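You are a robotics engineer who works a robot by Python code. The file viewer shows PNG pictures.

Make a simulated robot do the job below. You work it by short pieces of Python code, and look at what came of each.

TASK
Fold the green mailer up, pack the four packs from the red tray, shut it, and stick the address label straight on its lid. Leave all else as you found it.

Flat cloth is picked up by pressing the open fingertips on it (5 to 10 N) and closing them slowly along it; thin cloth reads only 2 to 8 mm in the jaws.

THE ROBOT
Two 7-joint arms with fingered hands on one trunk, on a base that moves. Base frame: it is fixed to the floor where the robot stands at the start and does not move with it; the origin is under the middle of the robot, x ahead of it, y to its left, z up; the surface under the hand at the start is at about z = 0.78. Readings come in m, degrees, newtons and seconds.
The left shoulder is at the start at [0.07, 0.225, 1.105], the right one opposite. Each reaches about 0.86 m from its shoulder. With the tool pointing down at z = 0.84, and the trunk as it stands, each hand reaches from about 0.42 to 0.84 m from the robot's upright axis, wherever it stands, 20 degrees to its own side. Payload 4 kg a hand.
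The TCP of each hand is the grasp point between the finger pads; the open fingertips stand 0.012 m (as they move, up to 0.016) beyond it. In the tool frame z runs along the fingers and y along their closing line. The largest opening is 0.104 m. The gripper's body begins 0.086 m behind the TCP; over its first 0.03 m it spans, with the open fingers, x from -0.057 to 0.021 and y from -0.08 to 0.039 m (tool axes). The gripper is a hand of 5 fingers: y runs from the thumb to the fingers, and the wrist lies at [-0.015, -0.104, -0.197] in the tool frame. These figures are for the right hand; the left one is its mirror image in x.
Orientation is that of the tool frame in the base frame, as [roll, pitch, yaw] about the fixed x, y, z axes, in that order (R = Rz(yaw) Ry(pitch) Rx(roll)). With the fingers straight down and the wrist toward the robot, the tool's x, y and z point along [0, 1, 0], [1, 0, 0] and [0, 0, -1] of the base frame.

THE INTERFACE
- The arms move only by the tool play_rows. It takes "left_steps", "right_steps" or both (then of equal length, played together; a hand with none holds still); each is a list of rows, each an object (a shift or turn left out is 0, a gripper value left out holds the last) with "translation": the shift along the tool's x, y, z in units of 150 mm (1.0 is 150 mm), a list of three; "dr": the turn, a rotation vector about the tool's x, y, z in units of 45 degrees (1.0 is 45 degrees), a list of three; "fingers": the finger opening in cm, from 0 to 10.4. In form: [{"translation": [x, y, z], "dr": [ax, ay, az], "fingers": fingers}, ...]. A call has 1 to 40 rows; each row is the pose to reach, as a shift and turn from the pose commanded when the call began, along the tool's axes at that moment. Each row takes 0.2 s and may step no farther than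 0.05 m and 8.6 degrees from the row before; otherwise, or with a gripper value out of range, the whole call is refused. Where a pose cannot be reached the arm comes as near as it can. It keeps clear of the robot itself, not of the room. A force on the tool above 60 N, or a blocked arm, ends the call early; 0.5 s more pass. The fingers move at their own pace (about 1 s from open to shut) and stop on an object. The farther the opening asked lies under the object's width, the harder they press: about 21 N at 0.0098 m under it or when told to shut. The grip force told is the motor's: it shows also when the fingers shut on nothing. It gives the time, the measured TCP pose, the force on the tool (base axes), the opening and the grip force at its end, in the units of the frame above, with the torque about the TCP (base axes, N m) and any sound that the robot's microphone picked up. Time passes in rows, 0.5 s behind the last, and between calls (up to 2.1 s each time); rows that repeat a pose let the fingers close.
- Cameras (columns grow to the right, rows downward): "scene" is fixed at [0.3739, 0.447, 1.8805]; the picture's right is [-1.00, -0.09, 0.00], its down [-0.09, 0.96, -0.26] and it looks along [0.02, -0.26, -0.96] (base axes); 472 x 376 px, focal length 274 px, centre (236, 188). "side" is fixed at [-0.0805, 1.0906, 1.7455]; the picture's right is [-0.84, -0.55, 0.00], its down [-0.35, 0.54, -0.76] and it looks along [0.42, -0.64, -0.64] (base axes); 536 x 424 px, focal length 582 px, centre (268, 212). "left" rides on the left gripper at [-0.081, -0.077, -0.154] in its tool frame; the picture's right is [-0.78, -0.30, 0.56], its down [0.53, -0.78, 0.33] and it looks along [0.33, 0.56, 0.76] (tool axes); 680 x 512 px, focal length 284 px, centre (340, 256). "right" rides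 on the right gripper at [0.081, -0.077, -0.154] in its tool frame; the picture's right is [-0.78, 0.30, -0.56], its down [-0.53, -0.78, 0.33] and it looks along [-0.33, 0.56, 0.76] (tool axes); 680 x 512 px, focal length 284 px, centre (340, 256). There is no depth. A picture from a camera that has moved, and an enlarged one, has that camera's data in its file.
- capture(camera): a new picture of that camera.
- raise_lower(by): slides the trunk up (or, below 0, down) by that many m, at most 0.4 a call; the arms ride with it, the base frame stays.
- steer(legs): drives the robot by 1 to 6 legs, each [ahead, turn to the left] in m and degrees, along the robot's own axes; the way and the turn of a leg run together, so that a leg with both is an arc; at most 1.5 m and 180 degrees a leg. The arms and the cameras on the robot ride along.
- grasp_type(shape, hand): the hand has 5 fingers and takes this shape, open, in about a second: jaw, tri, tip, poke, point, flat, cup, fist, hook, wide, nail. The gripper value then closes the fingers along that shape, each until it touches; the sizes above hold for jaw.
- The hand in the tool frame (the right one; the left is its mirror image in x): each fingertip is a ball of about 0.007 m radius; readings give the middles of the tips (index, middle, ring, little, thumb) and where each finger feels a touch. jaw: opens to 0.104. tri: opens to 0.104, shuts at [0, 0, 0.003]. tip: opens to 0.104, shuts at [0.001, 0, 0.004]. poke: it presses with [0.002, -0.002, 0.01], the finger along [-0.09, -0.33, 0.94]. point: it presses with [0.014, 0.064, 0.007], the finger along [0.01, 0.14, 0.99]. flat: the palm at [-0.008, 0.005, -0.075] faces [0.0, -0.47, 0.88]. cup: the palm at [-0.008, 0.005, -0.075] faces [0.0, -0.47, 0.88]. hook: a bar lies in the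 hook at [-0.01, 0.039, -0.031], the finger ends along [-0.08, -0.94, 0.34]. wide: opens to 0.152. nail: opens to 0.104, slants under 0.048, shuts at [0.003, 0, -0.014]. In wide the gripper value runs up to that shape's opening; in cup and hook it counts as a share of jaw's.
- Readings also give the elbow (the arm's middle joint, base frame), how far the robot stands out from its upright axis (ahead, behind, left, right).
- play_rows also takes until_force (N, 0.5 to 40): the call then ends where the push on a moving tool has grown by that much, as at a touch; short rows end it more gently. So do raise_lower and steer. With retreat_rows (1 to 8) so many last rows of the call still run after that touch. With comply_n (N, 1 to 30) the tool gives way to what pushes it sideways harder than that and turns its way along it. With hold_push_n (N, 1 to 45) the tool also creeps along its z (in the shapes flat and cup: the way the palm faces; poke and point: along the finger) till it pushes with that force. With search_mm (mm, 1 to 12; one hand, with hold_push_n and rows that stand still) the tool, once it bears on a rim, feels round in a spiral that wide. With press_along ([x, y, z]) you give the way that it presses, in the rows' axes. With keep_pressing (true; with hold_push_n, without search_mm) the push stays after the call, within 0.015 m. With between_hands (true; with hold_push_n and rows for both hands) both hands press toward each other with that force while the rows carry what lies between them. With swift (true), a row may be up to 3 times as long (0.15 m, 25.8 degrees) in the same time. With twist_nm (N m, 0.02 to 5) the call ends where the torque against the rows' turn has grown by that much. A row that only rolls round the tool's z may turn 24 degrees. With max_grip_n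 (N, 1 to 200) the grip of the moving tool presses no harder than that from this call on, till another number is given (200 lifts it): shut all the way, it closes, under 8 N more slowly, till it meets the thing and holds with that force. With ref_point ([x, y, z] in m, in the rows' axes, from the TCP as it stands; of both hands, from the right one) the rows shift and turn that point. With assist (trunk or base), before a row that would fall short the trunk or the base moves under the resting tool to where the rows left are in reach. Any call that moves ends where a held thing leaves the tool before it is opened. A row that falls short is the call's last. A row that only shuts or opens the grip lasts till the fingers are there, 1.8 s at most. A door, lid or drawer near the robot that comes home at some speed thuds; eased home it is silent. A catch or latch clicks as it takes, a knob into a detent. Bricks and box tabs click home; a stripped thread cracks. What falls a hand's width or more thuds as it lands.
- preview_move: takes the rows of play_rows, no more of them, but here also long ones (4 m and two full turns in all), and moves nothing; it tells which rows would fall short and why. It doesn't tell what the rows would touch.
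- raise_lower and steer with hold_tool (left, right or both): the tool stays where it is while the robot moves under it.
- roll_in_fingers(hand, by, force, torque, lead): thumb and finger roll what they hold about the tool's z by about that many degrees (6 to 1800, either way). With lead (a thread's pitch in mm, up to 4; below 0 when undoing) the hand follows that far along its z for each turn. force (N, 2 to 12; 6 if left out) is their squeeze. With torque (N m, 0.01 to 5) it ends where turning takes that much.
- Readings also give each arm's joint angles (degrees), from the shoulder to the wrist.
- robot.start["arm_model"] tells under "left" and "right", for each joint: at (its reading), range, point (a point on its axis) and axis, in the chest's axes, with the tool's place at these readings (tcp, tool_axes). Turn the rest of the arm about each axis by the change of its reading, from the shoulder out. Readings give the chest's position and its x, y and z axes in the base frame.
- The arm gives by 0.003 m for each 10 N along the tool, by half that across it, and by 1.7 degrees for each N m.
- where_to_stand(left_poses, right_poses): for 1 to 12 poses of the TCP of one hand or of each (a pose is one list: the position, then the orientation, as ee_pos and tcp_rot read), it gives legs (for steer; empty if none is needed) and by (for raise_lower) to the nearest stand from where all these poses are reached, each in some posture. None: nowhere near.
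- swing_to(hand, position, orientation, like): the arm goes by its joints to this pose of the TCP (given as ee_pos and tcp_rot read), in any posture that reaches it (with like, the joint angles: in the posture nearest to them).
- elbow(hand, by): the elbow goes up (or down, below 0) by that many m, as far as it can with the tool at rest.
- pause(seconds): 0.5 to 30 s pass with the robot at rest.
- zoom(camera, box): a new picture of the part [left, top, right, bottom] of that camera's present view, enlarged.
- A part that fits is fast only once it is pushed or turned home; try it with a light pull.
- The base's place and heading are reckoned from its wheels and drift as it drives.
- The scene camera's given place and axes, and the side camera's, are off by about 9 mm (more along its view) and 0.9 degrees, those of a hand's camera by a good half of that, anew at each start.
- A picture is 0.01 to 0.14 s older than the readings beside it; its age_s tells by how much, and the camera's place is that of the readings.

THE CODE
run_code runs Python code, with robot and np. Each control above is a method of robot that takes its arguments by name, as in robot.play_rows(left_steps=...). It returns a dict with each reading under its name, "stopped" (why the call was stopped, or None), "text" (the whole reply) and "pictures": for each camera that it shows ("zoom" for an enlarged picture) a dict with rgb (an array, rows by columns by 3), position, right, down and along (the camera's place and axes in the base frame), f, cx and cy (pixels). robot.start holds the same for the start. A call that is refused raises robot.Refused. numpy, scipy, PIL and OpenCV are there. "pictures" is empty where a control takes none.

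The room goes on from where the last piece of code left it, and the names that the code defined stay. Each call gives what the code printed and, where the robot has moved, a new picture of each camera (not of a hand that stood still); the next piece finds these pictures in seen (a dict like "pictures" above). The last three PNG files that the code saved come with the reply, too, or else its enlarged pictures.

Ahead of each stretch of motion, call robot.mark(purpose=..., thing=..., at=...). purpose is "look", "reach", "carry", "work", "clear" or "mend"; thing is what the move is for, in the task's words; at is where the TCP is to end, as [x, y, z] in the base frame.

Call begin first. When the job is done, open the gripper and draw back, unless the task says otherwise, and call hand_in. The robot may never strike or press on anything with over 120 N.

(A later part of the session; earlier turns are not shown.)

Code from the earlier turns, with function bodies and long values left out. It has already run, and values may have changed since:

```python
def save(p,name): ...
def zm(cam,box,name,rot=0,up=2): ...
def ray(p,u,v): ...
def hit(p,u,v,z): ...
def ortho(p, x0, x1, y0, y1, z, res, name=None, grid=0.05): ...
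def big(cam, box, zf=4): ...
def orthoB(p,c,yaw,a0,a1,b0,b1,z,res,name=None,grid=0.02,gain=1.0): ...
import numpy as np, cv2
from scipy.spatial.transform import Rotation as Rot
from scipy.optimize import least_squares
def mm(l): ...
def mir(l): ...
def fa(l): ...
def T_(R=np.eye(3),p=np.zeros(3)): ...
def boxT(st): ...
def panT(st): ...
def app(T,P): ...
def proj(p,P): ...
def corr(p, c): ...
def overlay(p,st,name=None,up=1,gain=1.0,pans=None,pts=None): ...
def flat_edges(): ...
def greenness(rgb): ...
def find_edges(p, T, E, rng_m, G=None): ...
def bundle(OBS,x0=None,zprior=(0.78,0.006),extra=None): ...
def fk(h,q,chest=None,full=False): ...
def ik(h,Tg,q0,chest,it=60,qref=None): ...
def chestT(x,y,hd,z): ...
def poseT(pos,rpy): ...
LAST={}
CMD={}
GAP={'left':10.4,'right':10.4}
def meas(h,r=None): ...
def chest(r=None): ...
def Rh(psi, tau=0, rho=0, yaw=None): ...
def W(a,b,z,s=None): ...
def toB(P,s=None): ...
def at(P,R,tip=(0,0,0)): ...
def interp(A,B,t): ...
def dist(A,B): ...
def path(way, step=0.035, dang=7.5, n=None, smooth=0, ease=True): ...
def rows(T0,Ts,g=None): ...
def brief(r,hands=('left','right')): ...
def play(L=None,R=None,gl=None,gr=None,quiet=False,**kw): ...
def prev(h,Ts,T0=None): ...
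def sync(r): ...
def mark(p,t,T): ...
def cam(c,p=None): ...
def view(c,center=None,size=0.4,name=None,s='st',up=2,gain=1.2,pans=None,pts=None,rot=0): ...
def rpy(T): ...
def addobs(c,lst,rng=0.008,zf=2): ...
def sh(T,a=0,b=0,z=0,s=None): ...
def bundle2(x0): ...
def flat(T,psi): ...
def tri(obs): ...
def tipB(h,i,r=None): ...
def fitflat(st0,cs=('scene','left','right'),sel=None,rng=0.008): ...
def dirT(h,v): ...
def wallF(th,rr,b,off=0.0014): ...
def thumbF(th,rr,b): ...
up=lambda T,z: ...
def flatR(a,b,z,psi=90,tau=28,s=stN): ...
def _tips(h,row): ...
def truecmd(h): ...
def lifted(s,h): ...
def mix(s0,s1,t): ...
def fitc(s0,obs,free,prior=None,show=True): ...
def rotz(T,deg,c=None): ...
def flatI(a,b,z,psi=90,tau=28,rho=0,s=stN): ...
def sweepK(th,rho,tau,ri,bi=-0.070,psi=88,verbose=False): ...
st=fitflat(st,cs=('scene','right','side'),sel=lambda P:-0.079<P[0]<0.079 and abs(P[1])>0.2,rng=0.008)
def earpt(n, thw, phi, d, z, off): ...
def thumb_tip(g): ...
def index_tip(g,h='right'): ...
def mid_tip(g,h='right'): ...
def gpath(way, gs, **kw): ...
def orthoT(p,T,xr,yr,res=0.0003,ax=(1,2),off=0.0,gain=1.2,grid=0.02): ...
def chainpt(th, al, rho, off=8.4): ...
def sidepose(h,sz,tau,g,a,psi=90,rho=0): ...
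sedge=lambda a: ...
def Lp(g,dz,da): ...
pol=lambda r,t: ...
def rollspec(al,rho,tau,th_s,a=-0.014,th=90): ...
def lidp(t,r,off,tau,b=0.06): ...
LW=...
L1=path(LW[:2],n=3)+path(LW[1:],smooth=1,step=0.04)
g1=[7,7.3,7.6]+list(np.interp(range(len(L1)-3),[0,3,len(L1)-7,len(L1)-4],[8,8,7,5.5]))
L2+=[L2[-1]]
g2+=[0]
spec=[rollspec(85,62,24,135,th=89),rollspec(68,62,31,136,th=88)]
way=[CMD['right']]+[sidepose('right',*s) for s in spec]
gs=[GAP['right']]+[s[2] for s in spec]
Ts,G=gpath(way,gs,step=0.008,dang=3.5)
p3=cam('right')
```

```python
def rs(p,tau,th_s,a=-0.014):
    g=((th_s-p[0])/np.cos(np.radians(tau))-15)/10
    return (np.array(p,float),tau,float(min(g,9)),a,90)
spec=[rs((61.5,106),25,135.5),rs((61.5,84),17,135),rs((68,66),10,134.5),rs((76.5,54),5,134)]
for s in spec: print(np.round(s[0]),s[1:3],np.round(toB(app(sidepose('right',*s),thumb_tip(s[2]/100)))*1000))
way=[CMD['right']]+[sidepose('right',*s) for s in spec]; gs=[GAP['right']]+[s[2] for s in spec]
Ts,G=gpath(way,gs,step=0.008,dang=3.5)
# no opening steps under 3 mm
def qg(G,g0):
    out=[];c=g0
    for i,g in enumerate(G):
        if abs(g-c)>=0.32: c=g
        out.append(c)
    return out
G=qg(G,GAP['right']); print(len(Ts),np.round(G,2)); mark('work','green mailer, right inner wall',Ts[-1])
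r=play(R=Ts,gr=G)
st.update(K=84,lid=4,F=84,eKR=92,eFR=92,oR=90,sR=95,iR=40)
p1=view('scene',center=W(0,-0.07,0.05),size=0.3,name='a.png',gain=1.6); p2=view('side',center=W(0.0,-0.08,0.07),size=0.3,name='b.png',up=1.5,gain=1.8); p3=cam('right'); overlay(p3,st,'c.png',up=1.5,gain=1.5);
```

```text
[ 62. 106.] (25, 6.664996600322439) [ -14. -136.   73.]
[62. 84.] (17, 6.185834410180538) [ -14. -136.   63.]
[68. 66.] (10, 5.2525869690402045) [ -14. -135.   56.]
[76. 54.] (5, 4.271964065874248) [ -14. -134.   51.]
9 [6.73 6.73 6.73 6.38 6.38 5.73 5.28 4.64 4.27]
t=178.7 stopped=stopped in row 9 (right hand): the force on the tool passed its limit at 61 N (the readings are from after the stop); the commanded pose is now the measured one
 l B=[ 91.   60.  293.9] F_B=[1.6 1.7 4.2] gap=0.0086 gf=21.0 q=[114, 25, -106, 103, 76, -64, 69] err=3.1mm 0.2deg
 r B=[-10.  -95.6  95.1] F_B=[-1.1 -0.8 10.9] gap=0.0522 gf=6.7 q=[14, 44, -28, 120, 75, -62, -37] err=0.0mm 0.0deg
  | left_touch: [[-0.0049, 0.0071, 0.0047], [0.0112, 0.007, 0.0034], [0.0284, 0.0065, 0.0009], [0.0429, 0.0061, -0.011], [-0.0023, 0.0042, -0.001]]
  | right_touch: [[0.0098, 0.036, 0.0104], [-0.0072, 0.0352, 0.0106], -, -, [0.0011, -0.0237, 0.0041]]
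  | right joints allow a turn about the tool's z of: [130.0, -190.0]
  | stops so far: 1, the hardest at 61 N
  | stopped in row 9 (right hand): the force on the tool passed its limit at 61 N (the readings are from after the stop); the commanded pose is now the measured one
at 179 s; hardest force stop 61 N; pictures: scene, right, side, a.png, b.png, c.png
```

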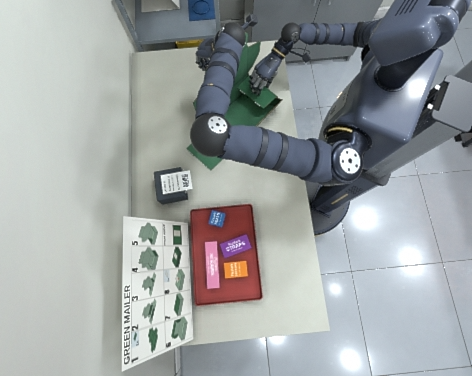

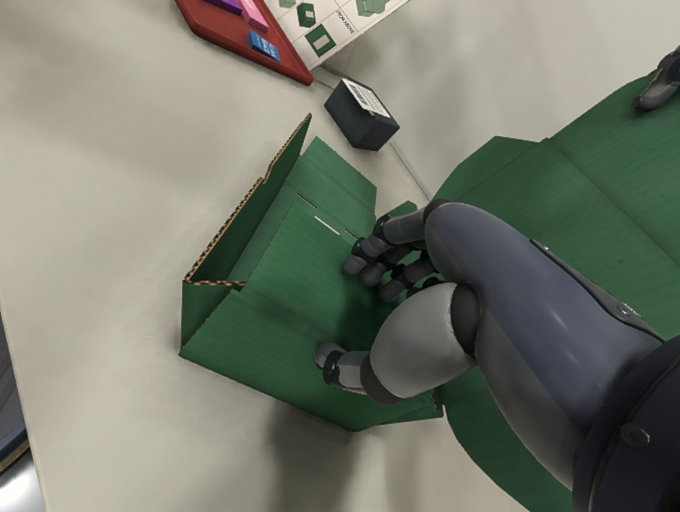

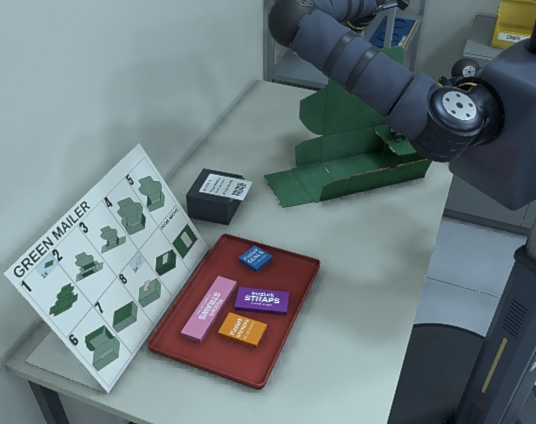

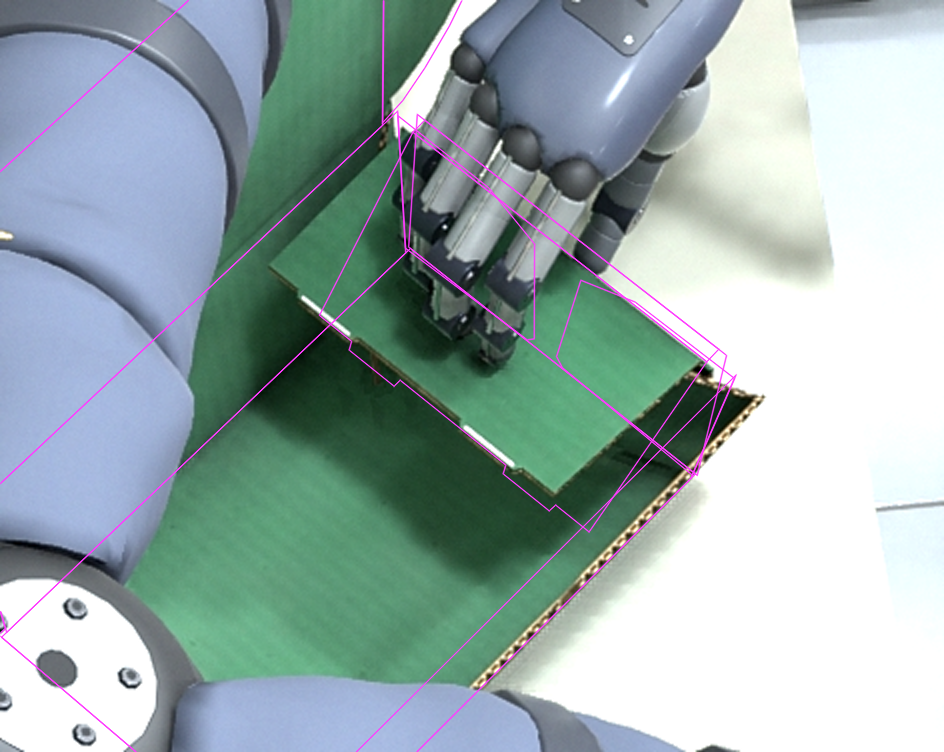

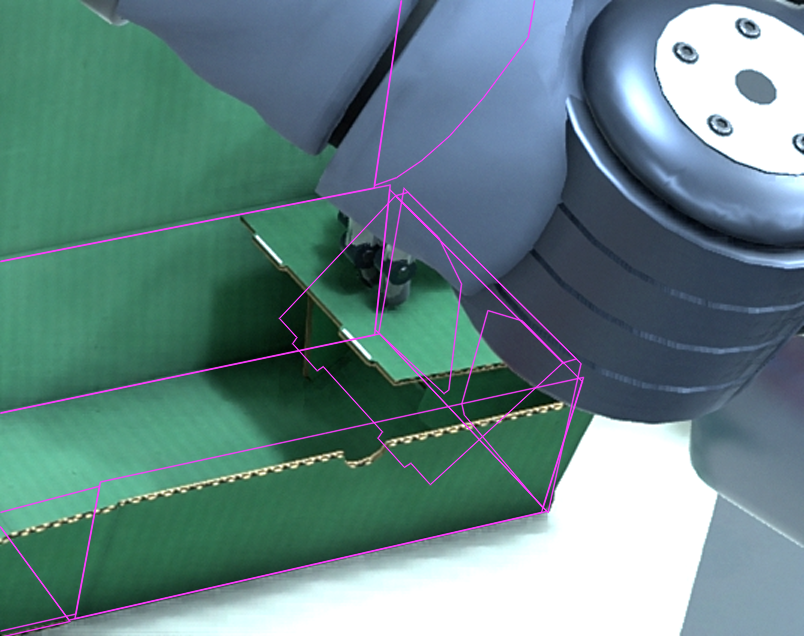

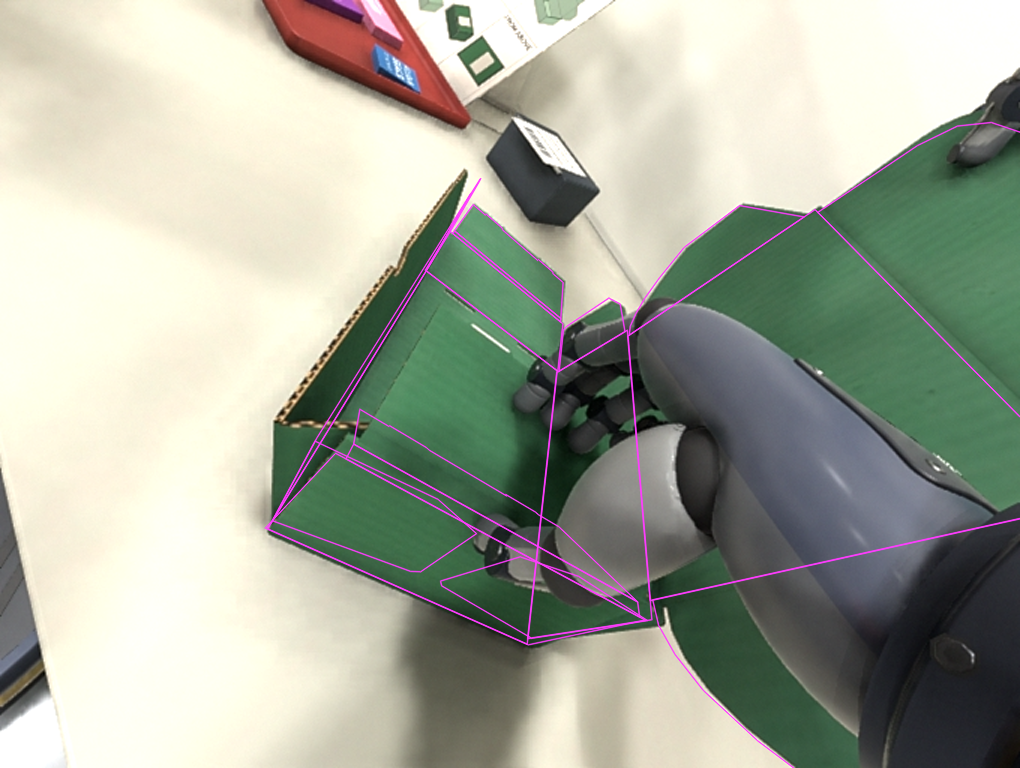

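```python
p3['up']=1.5
obs=[(p1,555,493,'iR',(-74,-298)),(p1,268,265,'iR',(74,-298)),(p1,713,369,'oR',(-81,-210)),(p1,403,128,'oR',(81,-210)),(p1,763,398,'F',(-163.5,-122)),(p1,391,100,'K',(163.5,-122)),
(p3,445,300,'iR',(-74,-298)),(p3,345,438,'oR',(-81,-210,0)),(p3,277,421,'F',(-163.5,-122)),(p3,270,533,'base',(-81,-125,0)),(p3,528,645,'base',(81,-125,0)),(p3,665,622,'K',(163.5,-122)),
(p2,397,382,'iR',(-74,-298)),(p2,242,215,'iR',(74,-298)),(p2,551,512,'base',(-81,-125,0)),(p2,305,377,'eKR',(87,-197)),(p3,468,172,'F',(-145,197))]
obs[-1]=(p3,468,172,'eFL',(-158,172))
s2=fitc(dict(st,eFR=120,eKR=150,K=80,F=72,oR=96,sR=76,iR=4),obs[:-1],['x','y','yaw','F','K','oR','sR','eKR'],prior={'x':0.004,'y':0.004,'yaw':1.5})
print(toB([s2['x'],s2['y'],0.78])); st.update(s2)
CMD['right']=truecmd('right'); print(dist(CMD['right'],meas('right')),[tipB('right',i).tolist() for i in range(5)])
Tl=truecmd('left'); print(dist(Tl,CMD['left']),toB(Tl[:3,3]))
overlay(p1,st,'a.png',up=2,gain=1.6);
```

```text
{'x': (0.4053, 0.0007), 'y': (-0.1822, 0.0007), 'yaw': (-36.8, 0.3), 'F': (74.5, 0.8), 'K': (80.3, 1.5), 'oR': (95.7, 0.7), 'sR': (74.4, 1.3), 'eKR': (147.3, 1.4)} res mm [0.6 0.4 0.4 0.1 0.1 2.2 2.5 1.  0.9 3.  0.7 3.6 2.3 1.5 1.5 0.2]
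[-0.0004 -0.0006  0.    ]
(np.float64(0.005707481688294882), np.float64(2.0950893255206715)) [[-16.2, -61.0, 99.2], [1.0, -59.6, 101.8], [18.6, -64.5, 102.9], [31.7, -66.2, 115.8], [-11.0, -124.3, 86.1]]
(np.float64(0.00059320692749026), np.float64(0.05294046948693819)) [0.0903 0.0602 0.2907]
at 179 s; pictures: scene, side, a.png
```

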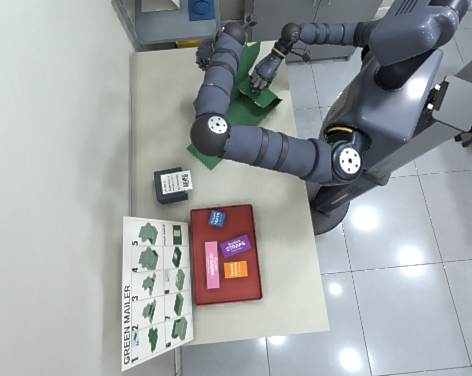

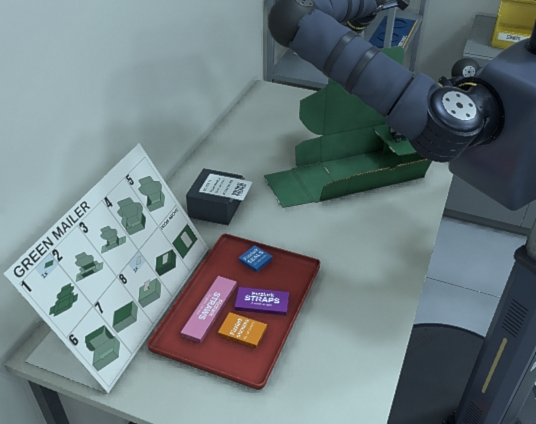

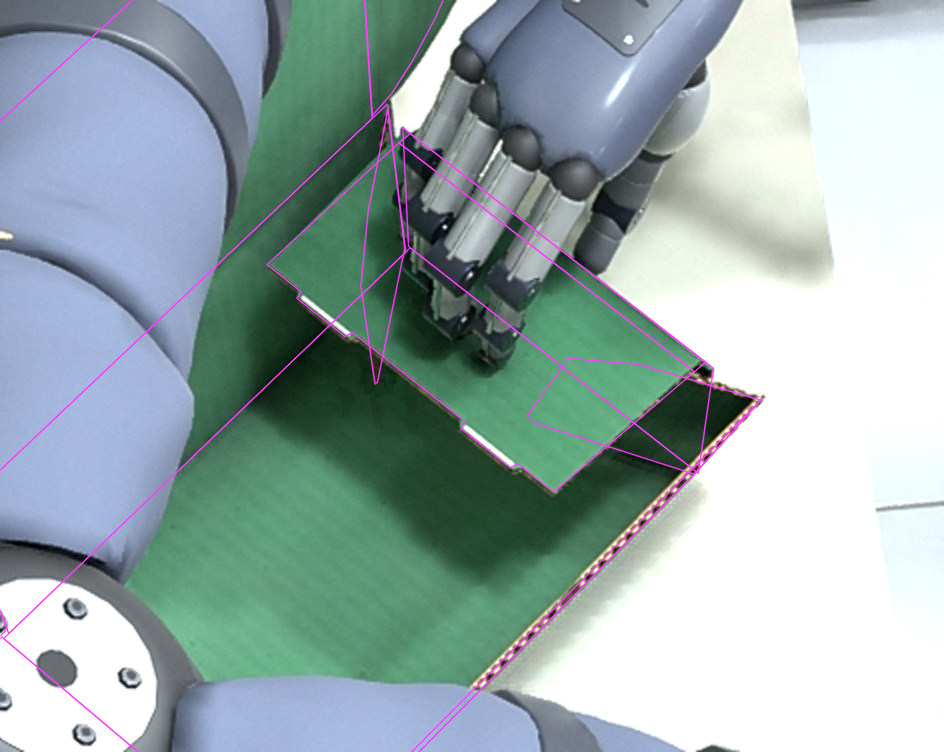

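```python
def twotip(h,Pi,Pt,roll=0):
    # pose and gap (cm) with the index tip at Pi and the thumb tip at Pt (box mm)
    Pi=np.array(Pi,float)/1000; Pt=np.array(Pt,float)/1000; sg=1 if h=='right' else -1
    def mk(x): return Rh(x[0],x[1])@Rot.from_euler('y',sg*roll,degrees=True).as_matrix()
    d=Pi-Pt; x0=[np.degrees(np.arctan2(d[1],d[0])),np.degrees(np.arctan2(d[2],np.hypot(d[0],d[1]))),np.linalg.norm(d)-0.015]
    dw=boxT(st)[:3,:3]@d
    o=least_squares(lambda x:(mk(x)@(index_tip(x[2],h)-thumb_tip(x[2]))-dw)*1000,x0)
    return at(W(*Pt),mk(o.x),thumb_tip(o.x[2])),o.x[2]*100,np.round(o.x[:2])
def tips5(h,T,g):
    g=g/100; sg=1 if h=='right' else -1
    P=np.array([[6.3*sg,g*500+7,3.8],[-10.7*sg,g*500+7.4,4.2],[-27*sg,g*500+8,-0.4],[-42.6*sg,g*500+9,-13],[0,-g*500-8,3]])/1000
    return np.round(toB(app(T,P))*1000).astype(int).tolist()
sp=[((-21,-70,120),(-18,-139,82)),((-40,-76,122),(-80,-141,75)),((-50,-76,122),(-120,-133,71)),((-52,-76,122),(-120,-112,68)),((-53,-74,120),(-89.5,-108,66))]
way=[CMD['right']]; gs=[5.3]
for a,b in sp:
    T,g,o=twotip('right',a,b); way.append(T); gs.append(g); print(o,round(g,1),tips5('right',T,g))
Ts,G=gpath(way,gs,step=0.012,dang=6); G=qg(G,5.3); G[-1]=gs[-1]
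print(len(Ts),np.round(G,1)); print(prev('right',Ts)[:200])
for T,g in zip(Ts,G): t=tips5('right',T,g); print(t[0],t[4])
q=np.array(LAST['r']['right_joint angles'])
for T in Ts: q,e,P=ik('right',T,q,chest())
print(np.round(q),np.round(P[3],2),np.round(P[5],2))
```

```text
[88. 30.] 6.4 [[-21, -70, 120], [-4, -70, 120], [12, -73, 124], [27, -79, 136], [-18, -138, 81]]
[54. 33.] 7.4 [[-40, -76, 122], [-26, -85, 122], [-14, -97, 126], [-5, -111, 137], [-80, -141, 74]]
[35. 31.] 8.8 [[-50, -76, 122], [-40, -89, 122], [-32, -104, 126], [-28, -120, 138], [-120, -133, 70]]
[23. 36.] 7.9 [[-52, -76, 122], [-45, -91, 122], [-41, -107, 126], [-40, -124, 137], [-119, -112, 67]]
[36. 49.] 5.8 [[-53, -74, 120], [-43, -87, 120], [-36, -102, 124], [-34, -120, 133], [-89, -108, 65]]
18 [5.3 5.8 6.2 6.2 6.6 6.6 7.  7.  7.4 7.8 8.3 8.7 8.7 8.1 7.6 6.9 6.2 5.8]
every row is in reach
right fingertips at the last pose, as now bent (base frame): [[0.317, -0.21, 0.898], [0.317, -0.227, 0.9], [0.31, -0.244, 0.897], [0.303, -0.258, 0.907], [0.274, -0.214, 0.851]]
[-17, -64, 97] [-12, -130, 80]
[-19, -65, 106] [-14, -134, 80]
[-21, -68, 115] [-17, -137, 81]
[-23, -71, 120] [-23, -138, 81]
[-27, -70, 121] [-34, -140, 79]
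[-30, -72, 120] [-45, -140, 79]
[-33, -72, 121] [-56, -141, 77]
[-37, -74, 121] [-67, -141, 76]
[-40, -76, 122] [-78, -141, 74]
[-43, -75, 122] [-90, -139, 73]
[-46, -75, 122] [-103, -137, 72]
[-49, -76, 122] [-116, -134, 71]
[-50, -76, 123] [-120, -127, 69]
[-52, -76, 122] [-120, -117, 68]
[-53, -75, 122] [-115, -111, 67]
[-53, -74, 122] [-104, -110, 66]
[-53, -74, 121] [-94, -109, 65]
[-53, -74, 120] [-89, -108, 65]
[-43.  12. -16. 133.  14.  -2. -17.] [-0.23 -0.22  0.96] [ 0.07 -0.23  0.93]
at 179 s; pictures: scene, side
```

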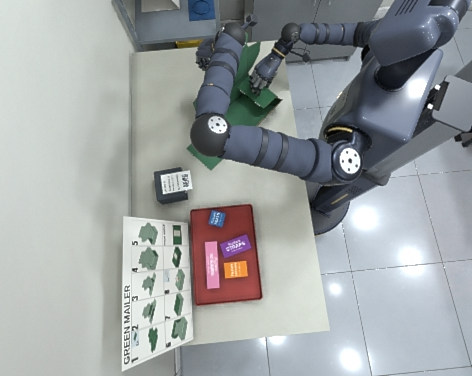

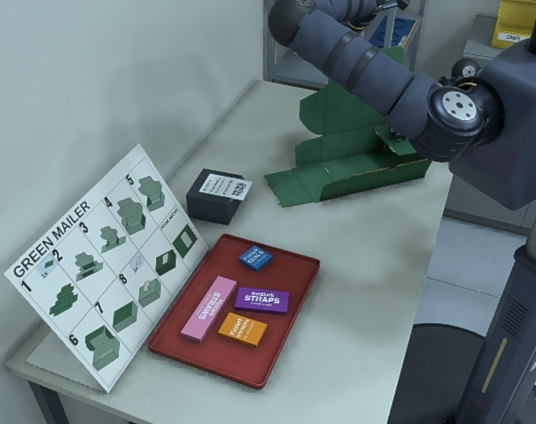

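```python
CMD['left']=Tl
Lg=lidp(91,290,0,0); Lg[:3,:3]=Tl[:3,:3]@Rot.from_euler('x',-3,degrees=True).as_matrix()
L=[Tl]*3+path([Tl,Lg],n=9)
mark('mend','green mailer, front wall and right inner wall',Ts[-1])
r=play(L=L,R=Ts,gr=G)
st.update(K=88,lid=4,F=89,eKR=92,eFR=92,oR=90,sR=58,iR=4)
p1=view('scene',center=W(0,-0.07,0.05),size=0.3,name='a.png',gain=1.6); p2=view('side',center=W(0.0,-0.08,0.07),size=0.3,name='b.png',up=1.5,gain=1.8); p3=cam('right'); overlay(p3,st,'c.png',up=1.5,gain=1.5);
print([tipB('right',i).tolist() for i in range(5)])
```

```text
t=182.9 stopped=None
 l B=[ 76.4  60.6 293.7] F_B=[1.  0.6 5.6] gap=0.0091 gf=21.5 q=[114, 27, -106, 110, 72, -64, 74] err=3.2mm 0.3deg
 r B=[-70.8 -94.4  93.9] F_B=[-1.4 -0.5  0.3] gap=0.0543 gf=0.2 q=[-43, 13, -16, 132, 2, -2, -4] err=1.5mm 0.3deg
  | left_touch: [[-0.0077, 0.0072, 0.0035], [0.0104, 0.007, 0.0037], [0.0274, 0.0071, 0.0008], [0.0415, 0.0063, -0.011], [-0.0015, 0.0039, -0.0012]]
  | right_touch: [[0.0069, 0.0326, 0.0098], -, -, -, [-0.003, -0.0259, 0.0113]]
  | left joints allow a turn about the tool's z of: [200.0, -150.0]
  | right joints allow a turn about the tool's z of: [20.0, -270.0]
  | stops so far: 1, the hardest at 61 N
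[[-51.5, -73.7, 118.3], [-40.5, -86.4, 121.7], [-32.3, -100.9, 124.9], [-30.0, -118.4, 135.6], [-84.1, -100.4, 73.2]]
at 183 s; pictures: scene, right, left, side, a.png, b.png, c.png
```

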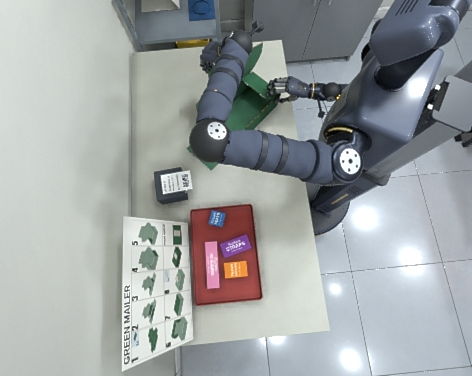

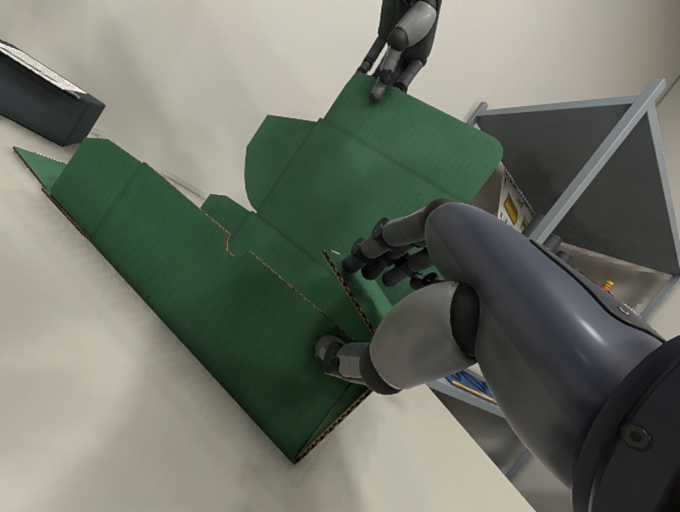

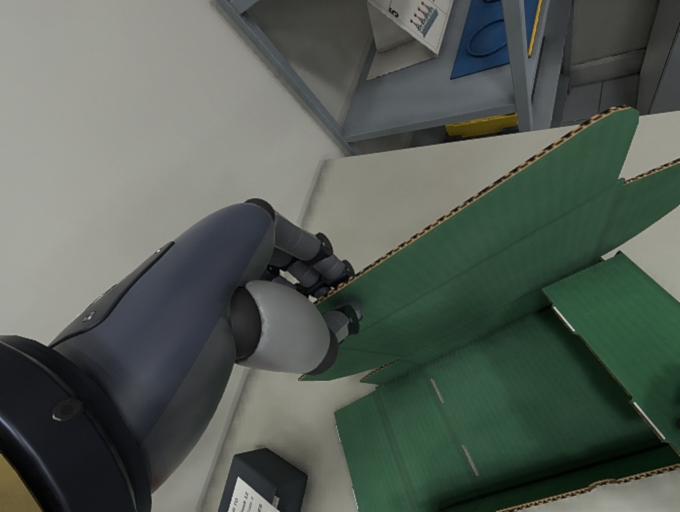

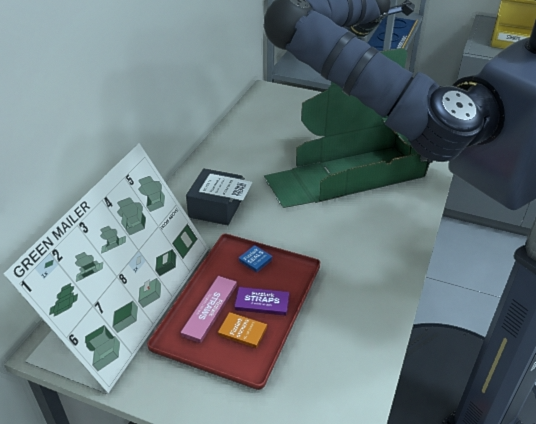

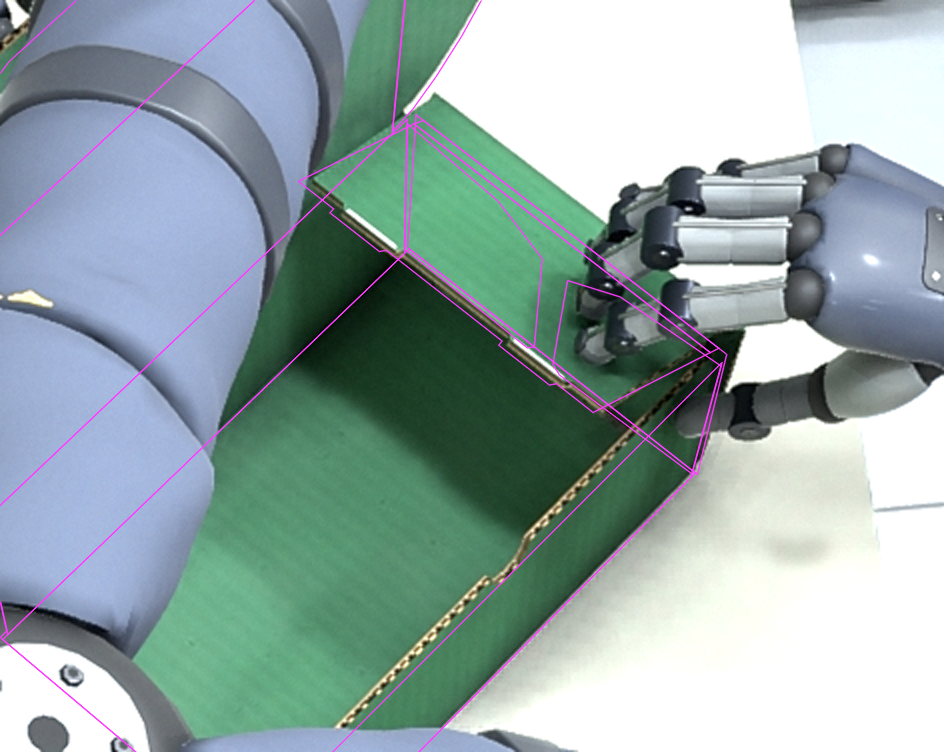

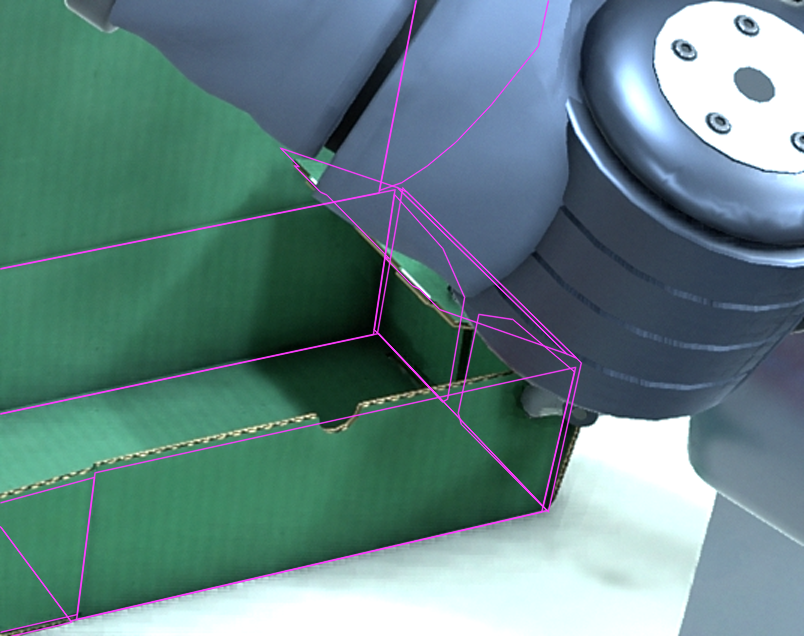

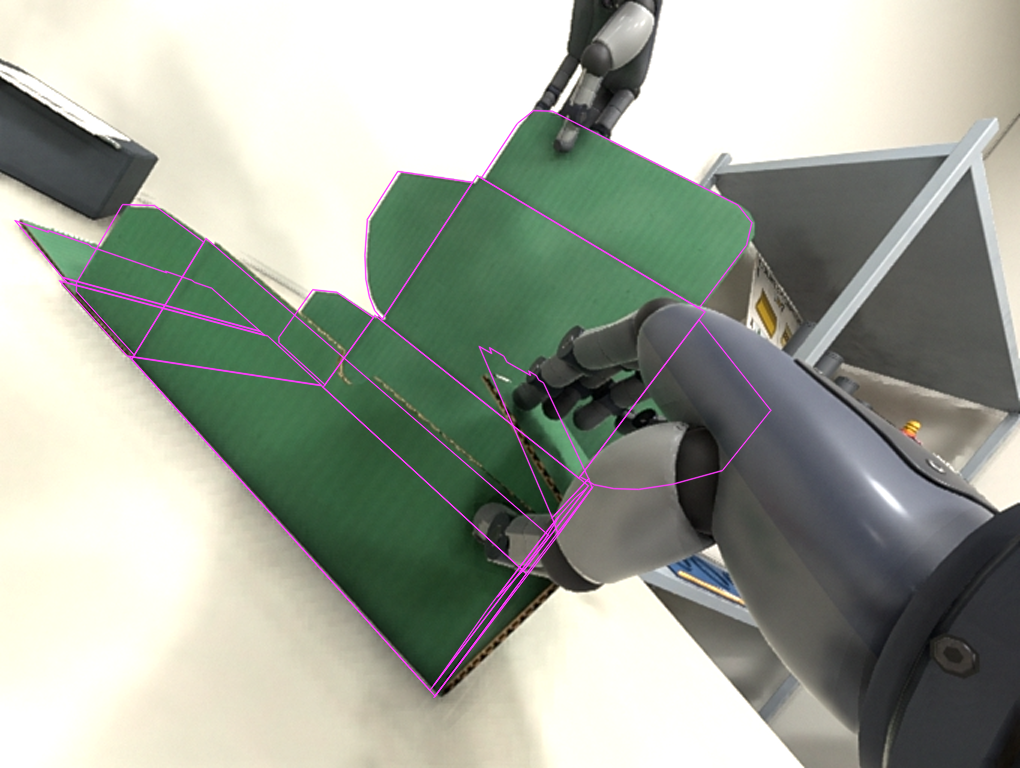

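```python
def twofix(h,Pi,Pt,ti,tt,roll=0):
    Pi=np.array(Pi,float)/1000; Pt=np.array(Pt,float)/1000; sg=1 if h=='right' else -1
    mk=lambda x:Rh(x[0],x[1])@Rot.from_euler('y',sg*roll,degrees=True).as_matrix()
    d=Pi-Pt; x0=[np.degrees(np.arctan2(d[1],d[0])),np.degrees(np.arctan2(d[2],np.hypot(d[0],d[1])))]
    dw=boxT(st)[:3,:3]@d/np.linalg.norm(d); v=(ti-tt)/np.linalg.norm(ti-tt)
    o=least_squares(lambda x:(mk(x)@v-dw)*100,x0)
    return at(W(*((Pi+Pt)/2)),mk(o.x),(ti+tt)/2)
FT=np.array(LAST['r']['right_fingertips']); print(FT)
sp=[((-54,-66,113),(-90.5,-101,74)),((-55,-59,104),(-90.5,-101,72)),((-55,-56,93),(-90.5,-102,68))]
way=[CMD['right']]+[twofix('right',a,b,FT[0],FT[4]) for a,b in sp]
for T in way: print(np.round(toB(app(T,FT))*1000).astype(int).tolist())
Ts=path(way,step=0.005,dang=4.5); print(len(Ts))
mark('work','green mailer, right inner wall',Ts[-1])
r=play(R=Ts,until_force=8)
st.update(K=88,lid=4,F=89,eKR=92,eFR=92,oR=88,sR=88,iR=4)
p1=view('scene',center=W(0,-0.07,0.05),size=0.3,name='a.png',gain=1.6); p2=view('side',center=W(0.0,-0.08,0.07),size=0.3,name='b.png',up=1.5,gain=1.8); p3=view('left',center=W(0,-0.08,0.07),size=0.3,name='c.png',up=1.5,gain=1.8)
print([tipB('right',i).tolist() for i in range(5)])
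```

```text
[[ 0.0054  0.0366  0.005 ]
 [-0.0114  0.0401  0.004 ]
 [-0.0279  0.0412  0.0005]
 [-0.0435  0.0438 -0.0128]
 [ 0.0031 -0.025   0.0027]]
[[-52, -74, 120], [-41, -87, 123], [-32, -101, 126], [-30, -119, 137], [-84, -101, 75]]
[[-55, -67, 112], [-42, -78, 115], [-32, -91, 119], [-27, -107, 131], [-90, -100, 75]]
[[-56, -60, 104], [-42, -69, 106], [-30, -81, 110], [-22, -95, 122], [-90, -100, 72]]
[[-55, -57, 93], [-41, -65, 95], [-28, -76, 99], [-19, -89, 112], [-90, -101, 68]]
8
t=185.0 stopped=None
 l B=[ 76.2  60.4 293.6] F_B=[0.1 1.1 4.7] gap=0.0092 gf=20.5 q=[114, 27, -106, 110, 71, -64, 75] err=2.9mm 0.3deg
 r B=[-72.3 -88.2  81.1] F_B=[-0.1  0.5  2. ] gap=0.0519 gf=0.0 q=[-25, 29, -22, 140, 12, -43, 3] err=2.1mm 0.1deg
  | left_touch: [[-0.0059, 0.0076, 0.0033], [0.0119, 0.0066, 0.0032], [0.0271, 0.0071, 0.001], [0.0417, 0.0063, -0.0113], [-0.0018, 0.0045, -0.0015]]
  | right_touch: [-, [-0.015, 0.0361, 0.0122], -, -, [-0.0044, -0.0213, 0.0051]]
  | right joints allow a turn about the tool's z of: [30.0, -300.0]
  | stops so far: 1, the hardest at 61 N
[[-53.8, -57.8, 92.3], [-41.1, -68.1, 92.8], [-30.2, -79.7, 96.8], [-20.4, -92.9, 108.6], [-86.8, -103.8, 66.9]]
at 186 s; pictures: scene, right, side, a.png, b.png, c.png
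```

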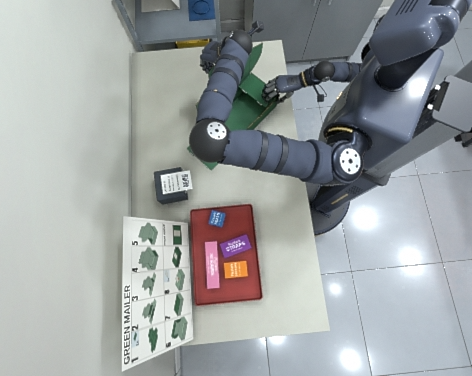

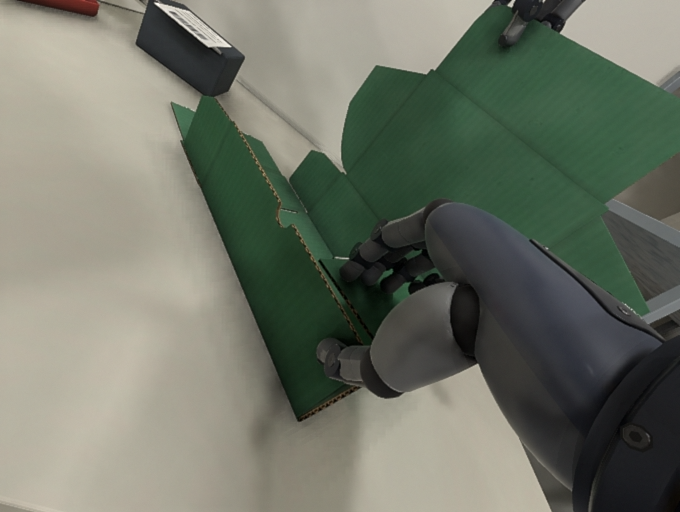

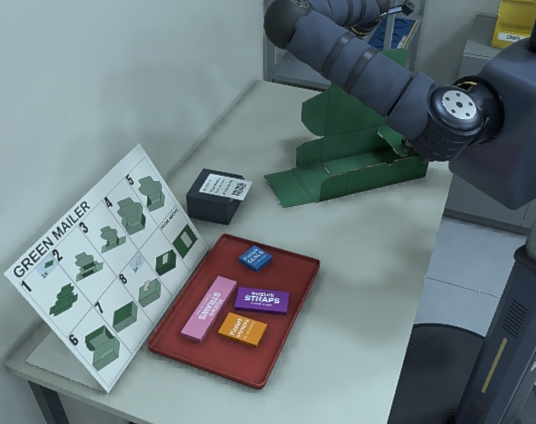

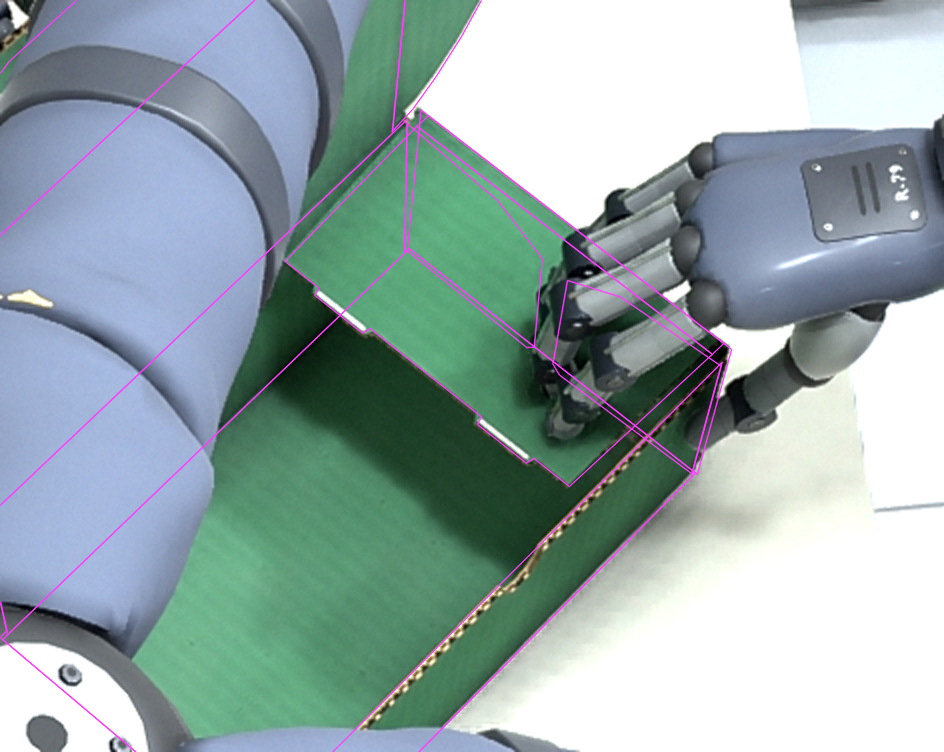

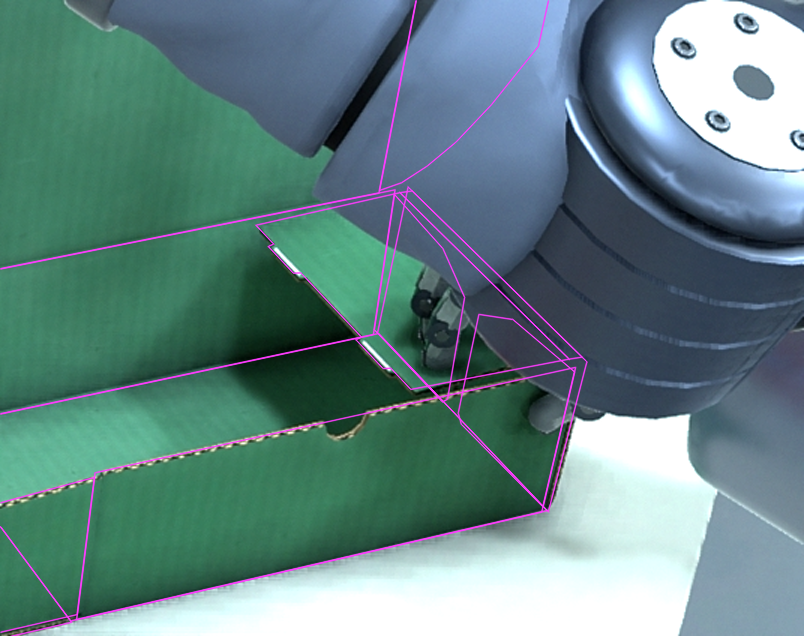

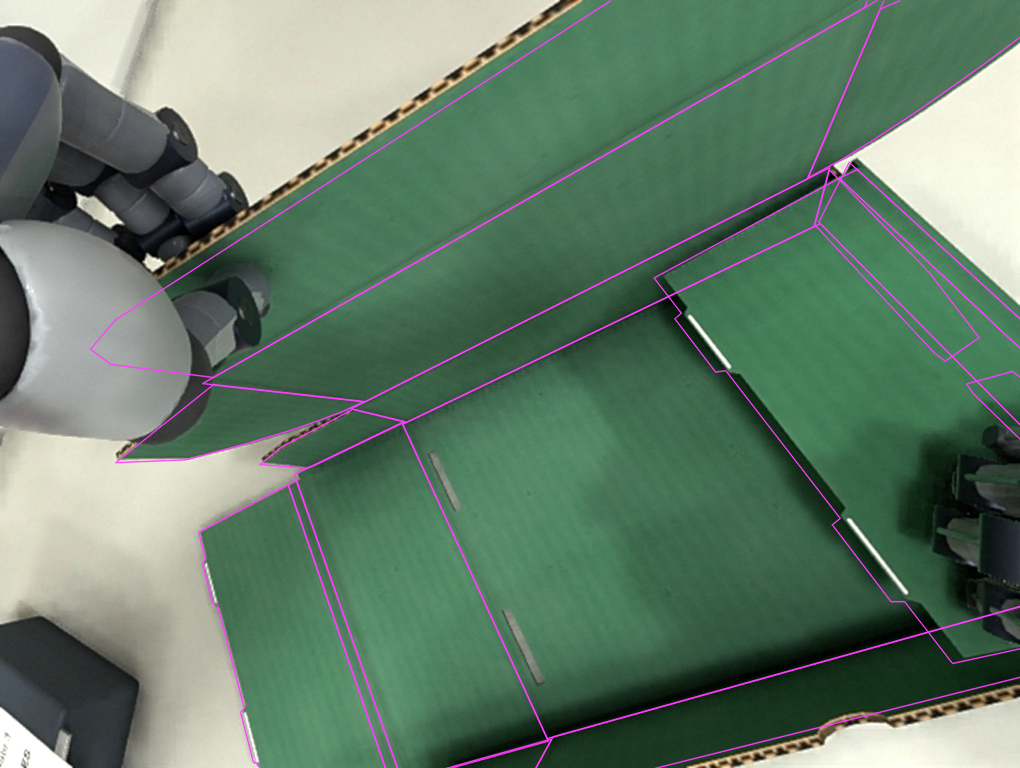

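```python
FT=np.array(LAST['r']['right_fingertips'])
sp=[((-53,-56,80),(-88,-104,63)),((-52,-59,68),(-88,-108,58)),((-50,-64,58),(-88,-112,54))]
way=[CMD['right']]+[twofix('right',a,b,FT[0],FT[4]) for a,b in sp]
for T in way: print(np.round(toB(app(T,FT))*1000).astype(int).tolist())
Ts=path(way,step=0.005,dang=4.5); print(len(Ts))
mark('work','green mailer, right inner wall',Ts[-1])
r=play(R=Ts,until_force=9)
st.update(K=88,lid=3,F=89,eKR=92,eFR=92,oR=88,sR=95,iR=40)
p1=view('scene',center=W(0,-0.07,0.05),size=0.3,name='a.png',gain=1.6); p2=view('side',center=W(0.0,-0.08,0.07),size=0.3,name='b.png',up=1.5,gain=1.8); p3=view('left',center=W(0,-0.08,0.07),size=0.3,name='c.png',up=1.5,gain=1.8)
print([tipB('right',i).tolist() for i in range(5)])
```

```text
[[-55, -57, 93], [-43, -67, 93], [-32, -79, 97], [-22, -92, 109], [-88, -103, 67]]
[[-53, -56, 80], [-40, -66, 80], [-29, -77, 85], [-18, -89, 97], [-88, -104, 63]]
[[-52, -59, 68], [-39, -69, 68], [-28, -80, 73], [-16, -91, 85], [-88, -108, 58]]
[[-50, -64, 58], [-37, -74, 58], [-26, -85, 63], [-14, -96, 75], [-88, -112, 54]]
7
t=188.1 stopped=None
 l B=[ 76.3  61.1 293.7] F_B=[0.2 1.6 6. ] gap=0.0082 gf=21.5 q=[114, 27, -106, 110, 71, -64, 75] err=3.2mm 0.3deg
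 r B=[-71.2 -93.2  59.3] F_B=[0.5 1.2 2.1] gap=0.0434 gf=0.1 q=[-10, 23, -27, 138, 13, -75, 6] err=1.6mm 0.4deg
  | left_touch: [[-0.0086, 0.0061, 0.0033], [0.0112, 0.0064, 0.0036], [0.0276, 0.0057, 0.0011], [0.0408, 0.0049, -0.0107], [-0.0038, 0.0042, -0.0008]]
  | right_touch: [-, -, [-0.0314, 0.0383, 0.0079], -, [-0.0041, -0.0194, 0.0025]]
  | right joints allow a turn about the tool's z of: [50.0, -290.0]
  | stops so far: 1, the hardest at 61 N
[[-55.5, -67.2, 58.4], [-38.1, -74.2, 59.4], [-26.5, -83.9, 62.5], [-14.3, -94.2, 74.9], [-88.0, -109.8, 53.9]]
at 189 s; pictures: scene, right, side, a.png, b.png, c.png
```

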